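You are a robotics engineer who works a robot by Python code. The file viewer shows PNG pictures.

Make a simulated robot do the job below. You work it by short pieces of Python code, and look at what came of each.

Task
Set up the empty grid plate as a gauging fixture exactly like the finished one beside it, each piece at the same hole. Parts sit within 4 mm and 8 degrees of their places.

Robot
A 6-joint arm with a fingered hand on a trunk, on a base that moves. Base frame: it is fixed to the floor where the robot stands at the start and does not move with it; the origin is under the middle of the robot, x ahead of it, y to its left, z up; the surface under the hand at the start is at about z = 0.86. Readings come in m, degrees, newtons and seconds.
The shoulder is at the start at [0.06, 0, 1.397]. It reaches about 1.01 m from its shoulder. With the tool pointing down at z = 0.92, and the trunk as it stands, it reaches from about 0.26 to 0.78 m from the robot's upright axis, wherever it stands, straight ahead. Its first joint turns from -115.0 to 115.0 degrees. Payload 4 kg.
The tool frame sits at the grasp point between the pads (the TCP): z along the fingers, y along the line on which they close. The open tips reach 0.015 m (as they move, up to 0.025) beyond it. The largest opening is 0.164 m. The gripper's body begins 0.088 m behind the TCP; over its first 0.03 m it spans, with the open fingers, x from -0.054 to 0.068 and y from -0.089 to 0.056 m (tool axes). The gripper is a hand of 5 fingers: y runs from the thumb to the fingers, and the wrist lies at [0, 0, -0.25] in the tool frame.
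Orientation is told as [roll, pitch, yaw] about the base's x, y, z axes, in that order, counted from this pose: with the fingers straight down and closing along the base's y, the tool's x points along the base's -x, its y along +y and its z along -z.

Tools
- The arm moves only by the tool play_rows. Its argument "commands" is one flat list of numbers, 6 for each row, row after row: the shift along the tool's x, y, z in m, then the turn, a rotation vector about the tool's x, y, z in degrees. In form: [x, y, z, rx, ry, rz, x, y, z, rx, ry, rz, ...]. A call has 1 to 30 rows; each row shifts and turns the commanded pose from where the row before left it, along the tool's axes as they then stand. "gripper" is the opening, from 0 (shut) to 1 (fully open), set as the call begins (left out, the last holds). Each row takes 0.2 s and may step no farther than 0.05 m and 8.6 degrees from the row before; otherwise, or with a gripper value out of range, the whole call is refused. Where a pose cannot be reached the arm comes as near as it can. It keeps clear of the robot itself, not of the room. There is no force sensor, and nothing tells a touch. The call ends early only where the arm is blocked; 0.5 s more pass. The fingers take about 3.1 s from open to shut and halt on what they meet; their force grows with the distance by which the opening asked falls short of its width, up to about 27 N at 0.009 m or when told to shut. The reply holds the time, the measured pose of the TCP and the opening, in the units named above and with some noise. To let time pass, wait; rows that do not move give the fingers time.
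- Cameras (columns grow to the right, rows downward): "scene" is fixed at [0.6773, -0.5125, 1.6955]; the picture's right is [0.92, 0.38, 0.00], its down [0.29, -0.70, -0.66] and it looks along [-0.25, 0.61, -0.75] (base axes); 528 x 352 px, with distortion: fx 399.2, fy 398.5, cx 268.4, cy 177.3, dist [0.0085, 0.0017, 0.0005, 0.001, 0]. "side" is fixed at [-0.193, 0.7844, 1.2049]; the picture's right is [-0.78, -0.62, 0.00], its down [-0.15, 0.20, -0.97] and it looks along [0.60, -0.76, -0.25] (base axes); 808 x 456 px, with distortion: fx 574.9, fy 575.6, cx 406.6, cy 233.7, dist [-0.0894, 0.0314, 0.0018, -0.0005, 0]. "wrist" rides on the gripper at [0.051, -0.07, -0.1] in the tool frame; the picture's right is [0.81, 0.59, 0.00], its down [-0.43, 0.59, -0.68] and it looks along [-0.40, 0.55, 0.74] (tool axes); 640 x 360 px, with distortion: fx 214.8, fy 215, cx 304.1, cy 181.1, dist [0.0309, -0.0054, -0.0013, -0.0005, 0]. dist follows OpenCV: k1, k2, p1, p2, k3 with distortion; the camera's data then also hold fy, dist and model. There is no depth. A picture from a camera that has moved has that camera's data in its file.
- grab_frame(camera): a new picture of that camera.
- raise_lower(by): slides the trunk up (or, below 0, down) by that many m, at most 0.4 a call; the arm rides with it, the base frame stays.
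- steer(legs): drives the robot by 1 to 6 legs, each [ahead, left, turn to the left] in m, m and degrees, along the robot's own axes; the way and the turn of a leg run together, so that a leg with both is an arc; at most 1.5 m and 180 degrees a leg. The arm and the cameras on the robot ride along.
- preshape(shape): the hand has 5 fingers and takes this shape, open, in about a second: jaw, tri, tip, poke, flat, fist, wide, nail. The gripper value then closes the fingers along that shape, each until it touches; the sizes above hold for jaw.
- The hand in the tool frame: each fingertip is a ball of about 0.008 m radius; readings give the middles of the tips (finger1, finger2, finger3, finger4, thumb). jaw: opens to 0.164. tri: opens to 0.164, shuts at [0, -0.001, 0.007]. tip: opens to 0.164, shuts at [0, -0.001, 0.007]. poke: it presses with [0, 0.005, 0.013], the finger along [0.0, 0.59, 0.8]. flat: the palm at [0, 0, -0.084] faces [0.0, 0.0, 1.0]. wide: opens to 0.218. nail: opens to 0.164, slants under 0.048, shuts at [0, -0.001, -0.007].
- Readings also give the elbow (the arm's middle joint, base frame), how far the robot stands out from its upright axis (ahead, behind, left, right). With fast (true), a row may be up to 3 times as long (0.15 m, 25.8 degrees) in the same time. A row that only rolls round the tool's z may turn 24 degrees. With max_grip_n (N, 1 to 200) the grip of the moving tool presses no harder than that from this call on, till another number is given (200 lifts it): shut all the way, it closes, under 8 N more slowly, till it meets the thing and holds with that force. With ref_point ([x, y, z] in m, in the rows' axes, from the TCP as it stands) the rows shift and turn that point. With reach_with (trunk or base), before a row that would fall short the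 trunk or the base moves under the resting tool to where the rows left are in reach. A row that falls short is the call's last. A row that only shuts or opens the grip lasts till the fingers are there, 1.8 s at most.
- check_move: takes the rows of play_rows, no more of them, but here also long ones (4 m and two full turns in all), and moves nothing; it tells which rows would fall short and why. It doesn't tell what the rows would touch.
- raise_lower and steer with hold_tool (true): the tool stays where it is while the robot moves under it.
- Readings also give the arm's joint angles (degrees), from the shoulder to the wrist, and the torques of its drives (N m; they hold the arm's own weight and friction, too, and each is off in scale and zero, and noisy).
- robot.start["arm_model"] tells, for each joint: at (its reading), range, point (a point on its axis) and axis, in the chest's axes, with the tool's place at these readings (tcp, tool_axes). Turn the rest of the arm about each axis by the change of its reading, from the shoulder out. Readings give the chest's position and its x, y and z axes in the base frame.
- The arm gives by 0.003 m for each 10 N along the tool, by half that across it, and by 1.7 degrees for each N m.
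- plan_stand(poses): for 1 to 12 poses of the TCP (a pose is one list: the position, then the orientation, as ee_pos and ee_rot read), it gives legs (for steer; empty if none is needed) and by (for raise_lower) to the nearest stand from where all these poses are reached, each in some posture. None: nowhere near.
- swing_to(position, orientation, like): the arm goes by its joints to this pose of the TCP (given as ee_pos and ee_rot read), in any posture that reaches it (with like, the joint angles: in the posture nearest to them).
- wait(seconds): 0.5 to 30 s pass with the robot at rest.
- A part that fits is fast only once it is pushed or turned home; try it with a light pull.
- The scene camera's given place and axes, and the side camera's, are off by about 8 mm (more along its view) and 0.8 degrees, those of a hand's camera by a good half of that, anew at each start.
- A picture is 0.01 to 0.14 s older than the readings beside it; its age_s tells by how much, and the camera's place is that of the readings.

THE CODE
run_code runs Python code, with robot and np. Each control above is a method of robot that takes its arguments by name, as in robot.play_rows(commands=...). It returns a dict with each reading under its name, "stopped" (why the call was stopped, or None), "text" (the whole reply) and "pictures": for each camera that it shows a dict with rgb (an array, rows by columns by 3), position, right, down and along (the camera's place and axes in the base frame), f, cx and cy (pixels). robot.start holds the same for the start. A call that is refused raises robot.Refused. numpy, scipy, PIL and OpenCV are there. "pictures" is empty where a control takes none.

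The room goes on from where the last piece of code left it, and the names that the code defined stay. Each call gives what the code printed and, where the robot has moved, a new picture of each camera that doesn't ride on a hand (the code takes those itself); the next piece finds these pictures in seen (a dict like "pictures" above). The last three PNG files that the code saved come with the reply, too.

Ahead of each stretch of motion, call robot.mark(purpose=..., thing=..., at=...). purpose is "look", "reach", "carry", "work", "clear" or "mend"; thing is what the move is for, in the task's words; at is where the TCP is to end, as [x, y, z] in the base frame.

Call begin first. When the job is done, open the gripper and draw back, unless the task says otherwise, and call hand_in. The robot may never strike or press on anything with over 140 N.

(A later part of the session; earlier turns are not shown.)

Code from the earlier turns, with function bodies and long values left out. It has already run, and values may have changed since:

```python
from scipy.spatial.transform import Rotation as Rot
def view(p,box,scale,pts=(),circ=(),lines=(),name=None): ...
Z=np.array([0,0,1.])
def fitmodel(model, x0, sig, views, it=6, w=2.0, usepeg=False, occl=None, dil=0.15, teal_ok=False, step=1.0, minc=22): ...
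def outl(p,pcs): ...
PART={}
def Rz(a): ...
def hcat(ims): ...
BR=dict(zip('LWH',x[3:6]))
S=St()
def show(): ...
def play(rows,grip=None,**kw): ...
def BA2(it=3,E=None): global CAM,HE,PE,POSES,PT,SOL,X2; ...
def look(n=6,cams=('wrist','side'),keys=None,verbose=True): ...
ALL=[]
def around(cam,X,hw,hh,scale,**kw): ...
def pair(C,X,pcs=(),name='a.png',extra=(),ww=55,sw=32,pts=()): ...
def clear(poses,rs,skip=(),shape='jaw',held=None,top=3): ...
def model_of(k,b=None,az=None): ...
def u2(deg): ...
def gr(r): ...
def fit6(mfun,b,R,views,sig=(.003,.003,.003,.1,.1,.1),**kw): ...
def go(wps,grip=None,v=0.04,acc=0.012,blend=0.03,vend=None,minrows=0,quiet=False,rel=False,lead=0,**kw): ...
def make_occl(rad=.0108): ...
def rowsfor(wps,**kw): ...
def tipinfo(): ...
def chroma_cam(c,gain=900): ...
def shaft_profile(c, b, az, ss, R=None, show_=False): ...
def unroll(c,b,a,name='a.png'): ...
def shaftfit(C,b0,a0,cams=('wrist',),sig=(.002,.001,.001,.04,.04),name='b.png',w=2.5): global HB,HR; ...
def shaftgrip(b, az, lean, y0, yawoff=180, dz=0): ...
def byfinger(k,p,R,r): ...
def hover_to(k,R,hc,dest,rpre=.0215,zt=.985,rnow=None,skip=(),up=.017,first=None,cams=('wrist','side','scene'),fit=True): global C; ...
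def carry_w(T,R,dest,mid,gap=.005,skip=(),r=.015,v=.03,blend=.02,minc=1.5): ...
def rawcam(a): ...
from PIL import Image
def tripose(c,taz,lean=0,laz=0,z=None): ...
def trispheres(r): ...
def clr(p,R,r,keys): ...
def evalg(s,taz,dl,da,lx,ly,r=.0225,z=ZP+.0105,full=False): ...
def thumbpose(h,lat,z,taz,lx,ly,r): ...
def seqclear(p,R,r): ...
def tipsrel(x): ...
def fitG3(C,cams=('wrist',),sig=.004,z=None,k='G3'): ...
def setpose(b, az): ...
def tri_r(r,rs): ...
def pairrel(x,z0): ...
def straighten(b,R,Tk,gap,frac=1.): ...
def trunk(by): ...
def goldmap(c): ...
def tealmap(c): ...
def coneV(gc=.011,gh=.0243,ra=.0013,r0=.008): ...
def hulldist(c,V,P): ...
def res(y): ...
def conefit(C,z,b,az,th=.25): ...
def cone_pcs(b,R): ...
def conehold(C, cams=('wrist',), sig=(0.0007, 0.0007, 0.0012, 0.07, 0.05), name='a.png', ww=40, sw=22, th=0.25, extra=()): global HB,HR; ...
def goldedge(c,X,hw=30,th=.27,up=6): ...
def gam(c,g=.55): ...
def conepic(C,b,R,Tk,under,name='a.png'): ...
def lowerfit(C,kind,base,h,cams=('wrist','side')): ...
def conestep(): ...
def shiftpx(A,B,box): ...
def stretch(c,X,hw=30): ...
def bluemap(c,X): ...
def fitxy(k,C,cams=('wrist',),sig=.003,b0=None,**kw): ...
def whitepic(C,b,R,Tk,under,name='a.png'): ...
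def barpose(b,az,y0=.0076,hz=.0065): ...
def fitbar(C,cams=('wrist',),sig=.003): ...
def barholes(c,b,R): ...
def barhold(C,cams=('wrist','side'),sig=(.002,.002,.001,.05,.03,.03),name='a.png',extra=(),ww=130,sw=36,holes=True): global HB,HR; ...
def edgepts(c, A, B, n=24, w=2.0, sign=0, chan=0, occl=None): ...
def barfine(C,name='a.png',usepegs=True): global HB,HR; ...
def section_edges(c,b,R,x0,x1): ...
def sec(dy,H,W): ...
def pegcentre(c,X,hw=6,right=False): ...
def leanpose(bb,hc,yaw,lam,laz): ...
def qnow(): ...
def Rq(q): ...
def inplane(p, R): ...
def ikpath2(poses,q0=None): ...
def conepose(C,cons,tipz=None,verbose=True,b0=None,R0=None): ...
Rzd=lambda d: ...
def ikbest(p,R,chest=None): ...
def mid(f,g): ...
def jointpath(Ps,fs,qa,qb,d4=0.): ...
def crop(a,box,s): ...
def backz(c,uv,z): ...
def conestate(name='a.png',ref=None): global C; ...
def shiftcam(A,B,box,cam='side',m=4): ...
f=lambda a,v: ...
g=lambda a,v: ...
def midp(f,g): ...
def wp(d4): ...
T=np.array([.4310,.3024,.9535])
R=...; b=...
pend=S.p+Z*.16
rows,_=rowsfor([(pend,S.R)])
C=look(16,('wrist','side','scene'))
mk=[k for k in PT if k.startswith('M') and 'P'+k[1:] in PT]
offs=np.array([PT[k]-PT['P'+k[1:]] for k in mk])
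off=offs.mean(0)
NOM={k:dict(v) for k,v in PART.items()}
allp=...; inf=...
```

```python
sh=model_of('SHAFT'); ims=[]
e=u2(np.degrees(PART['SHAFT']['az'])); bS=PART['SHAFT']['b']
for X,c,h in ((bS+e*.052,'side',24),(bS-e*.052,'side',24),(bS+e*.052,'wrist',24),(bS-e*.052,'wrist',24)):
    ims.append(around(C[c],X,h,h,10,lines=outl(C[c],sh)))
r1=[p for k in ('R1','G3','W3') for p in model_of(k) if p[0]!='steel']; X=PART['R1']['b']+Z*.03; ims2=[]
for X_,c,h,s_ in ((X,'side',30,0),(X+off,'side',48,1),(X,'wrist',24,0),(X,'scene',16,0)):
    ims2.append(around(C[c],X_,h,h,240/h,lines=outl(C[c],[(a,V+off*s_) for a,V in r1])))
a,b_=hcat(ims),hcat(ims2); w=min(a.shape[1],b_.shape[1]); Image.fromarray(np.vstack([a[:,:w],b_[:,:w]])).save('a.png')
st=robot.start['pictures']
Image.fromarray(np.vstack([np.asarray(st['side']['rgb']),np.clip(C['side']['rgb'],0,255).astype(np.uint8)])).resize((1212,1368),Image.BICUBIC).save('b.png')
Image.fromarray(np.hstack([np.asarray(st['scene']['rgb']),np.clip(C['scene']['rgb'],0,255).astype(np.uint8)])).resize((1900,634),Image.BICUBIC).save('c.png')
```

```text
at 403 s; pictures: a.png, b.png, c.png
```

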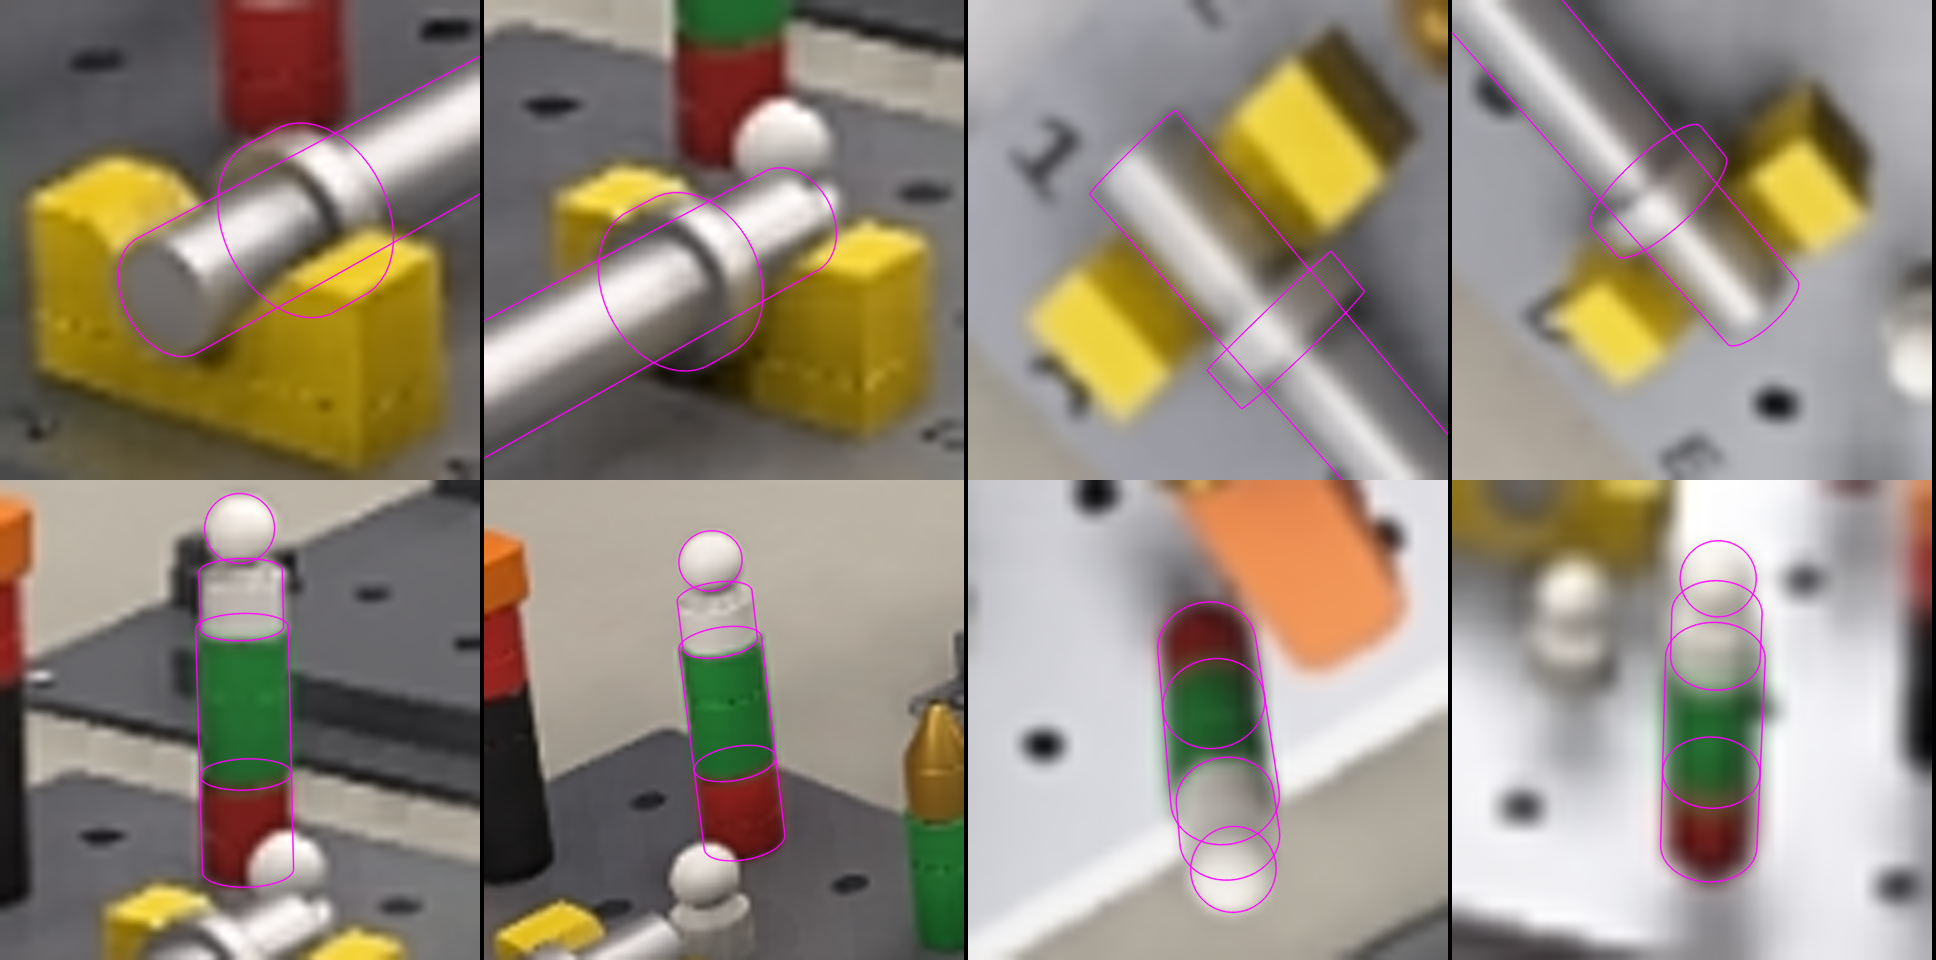

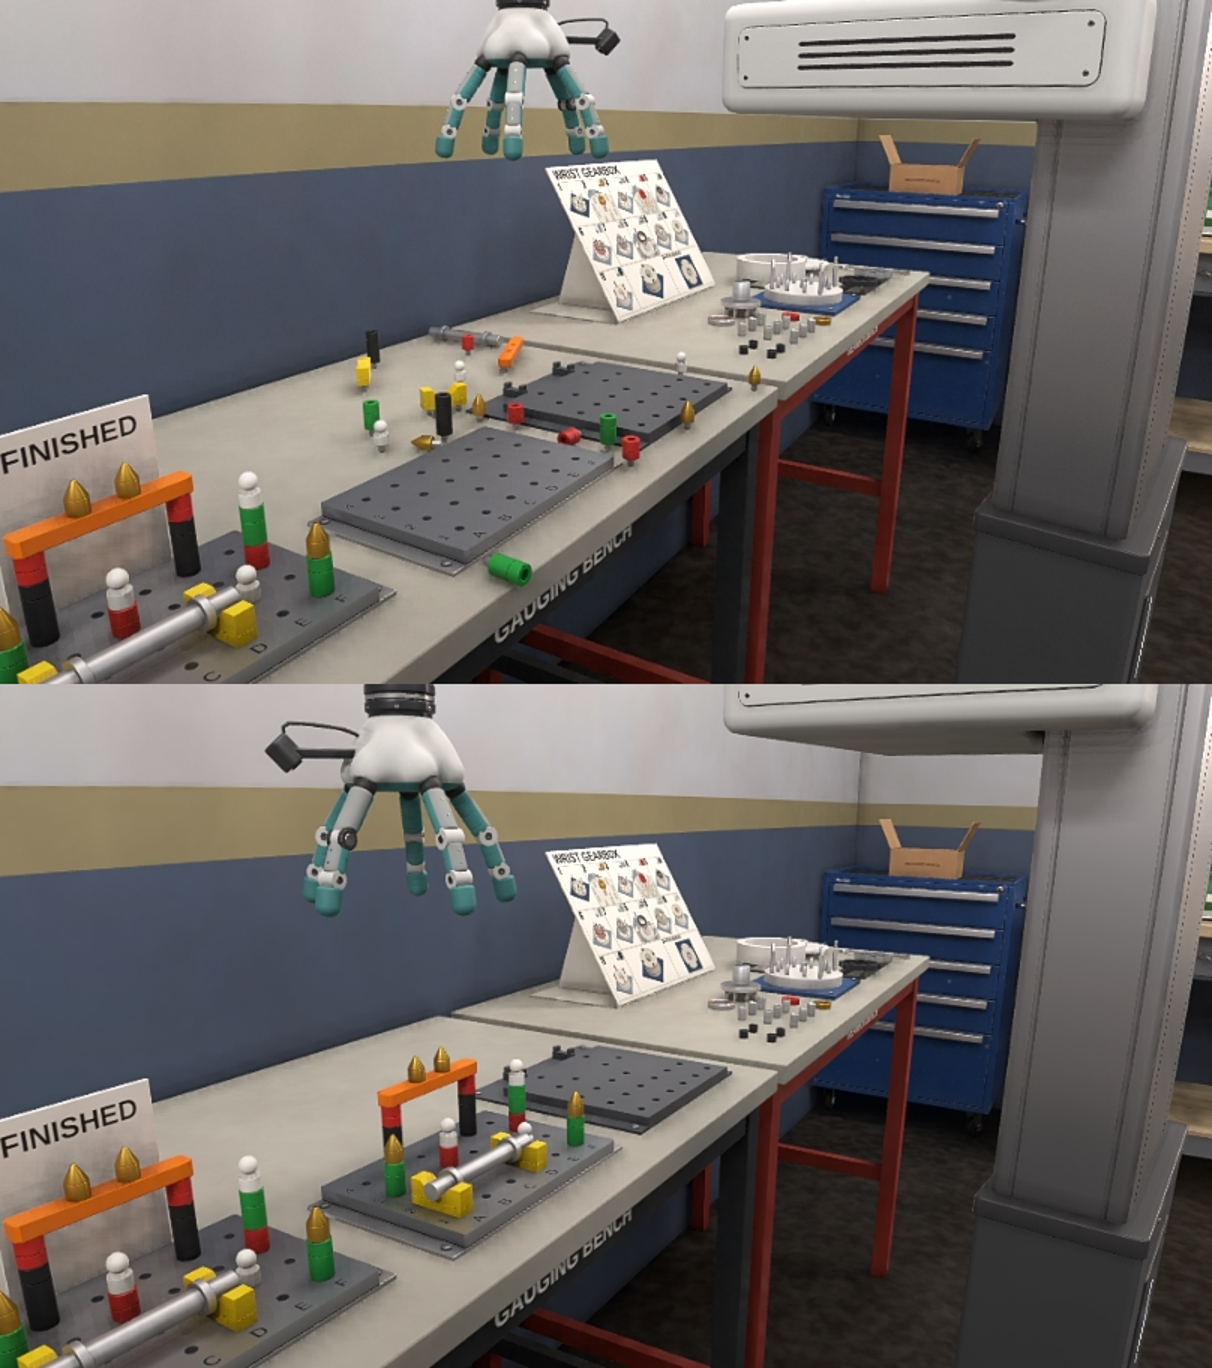

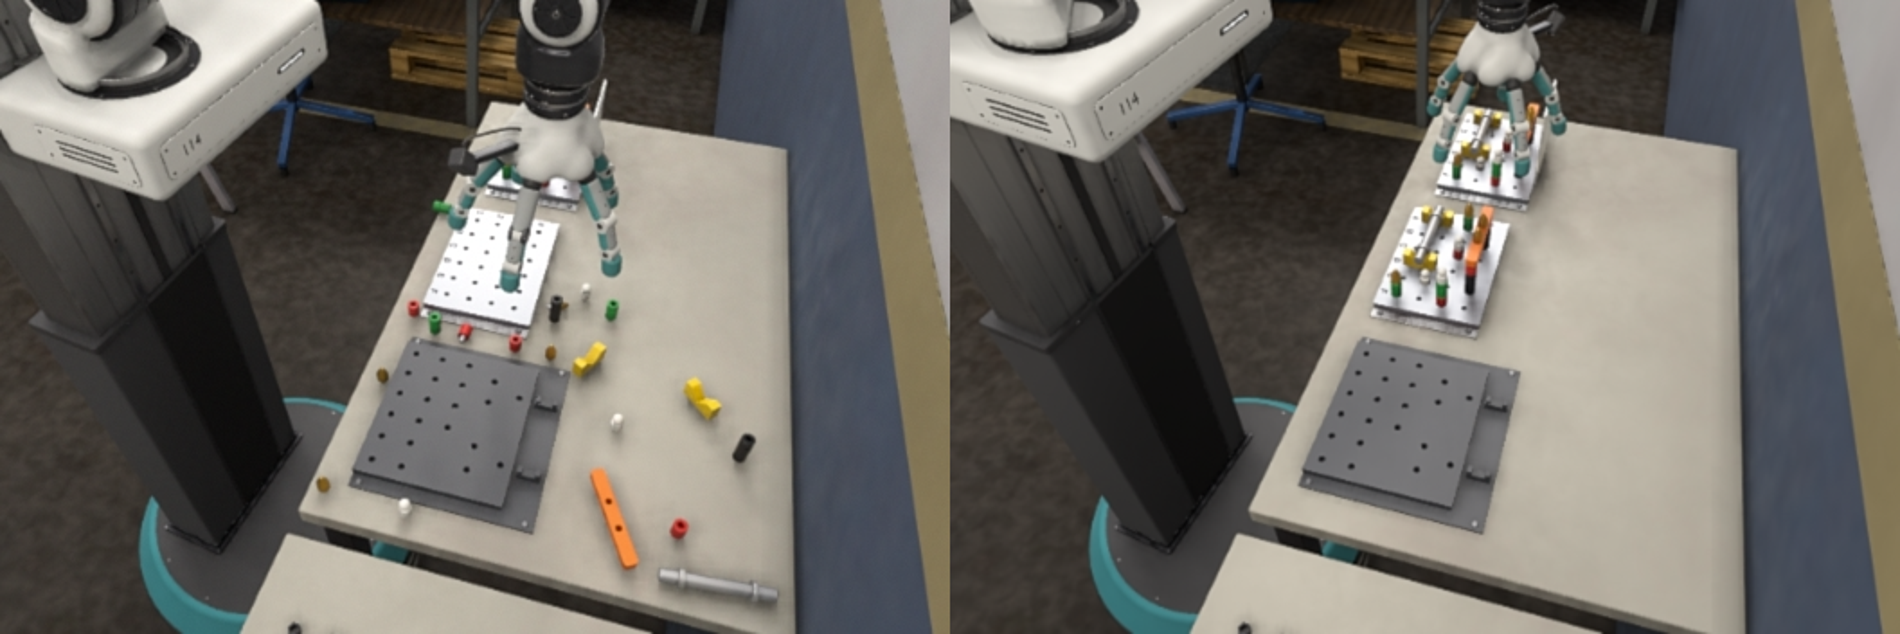

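Request:
hand_in()

```text
Handed in.
```

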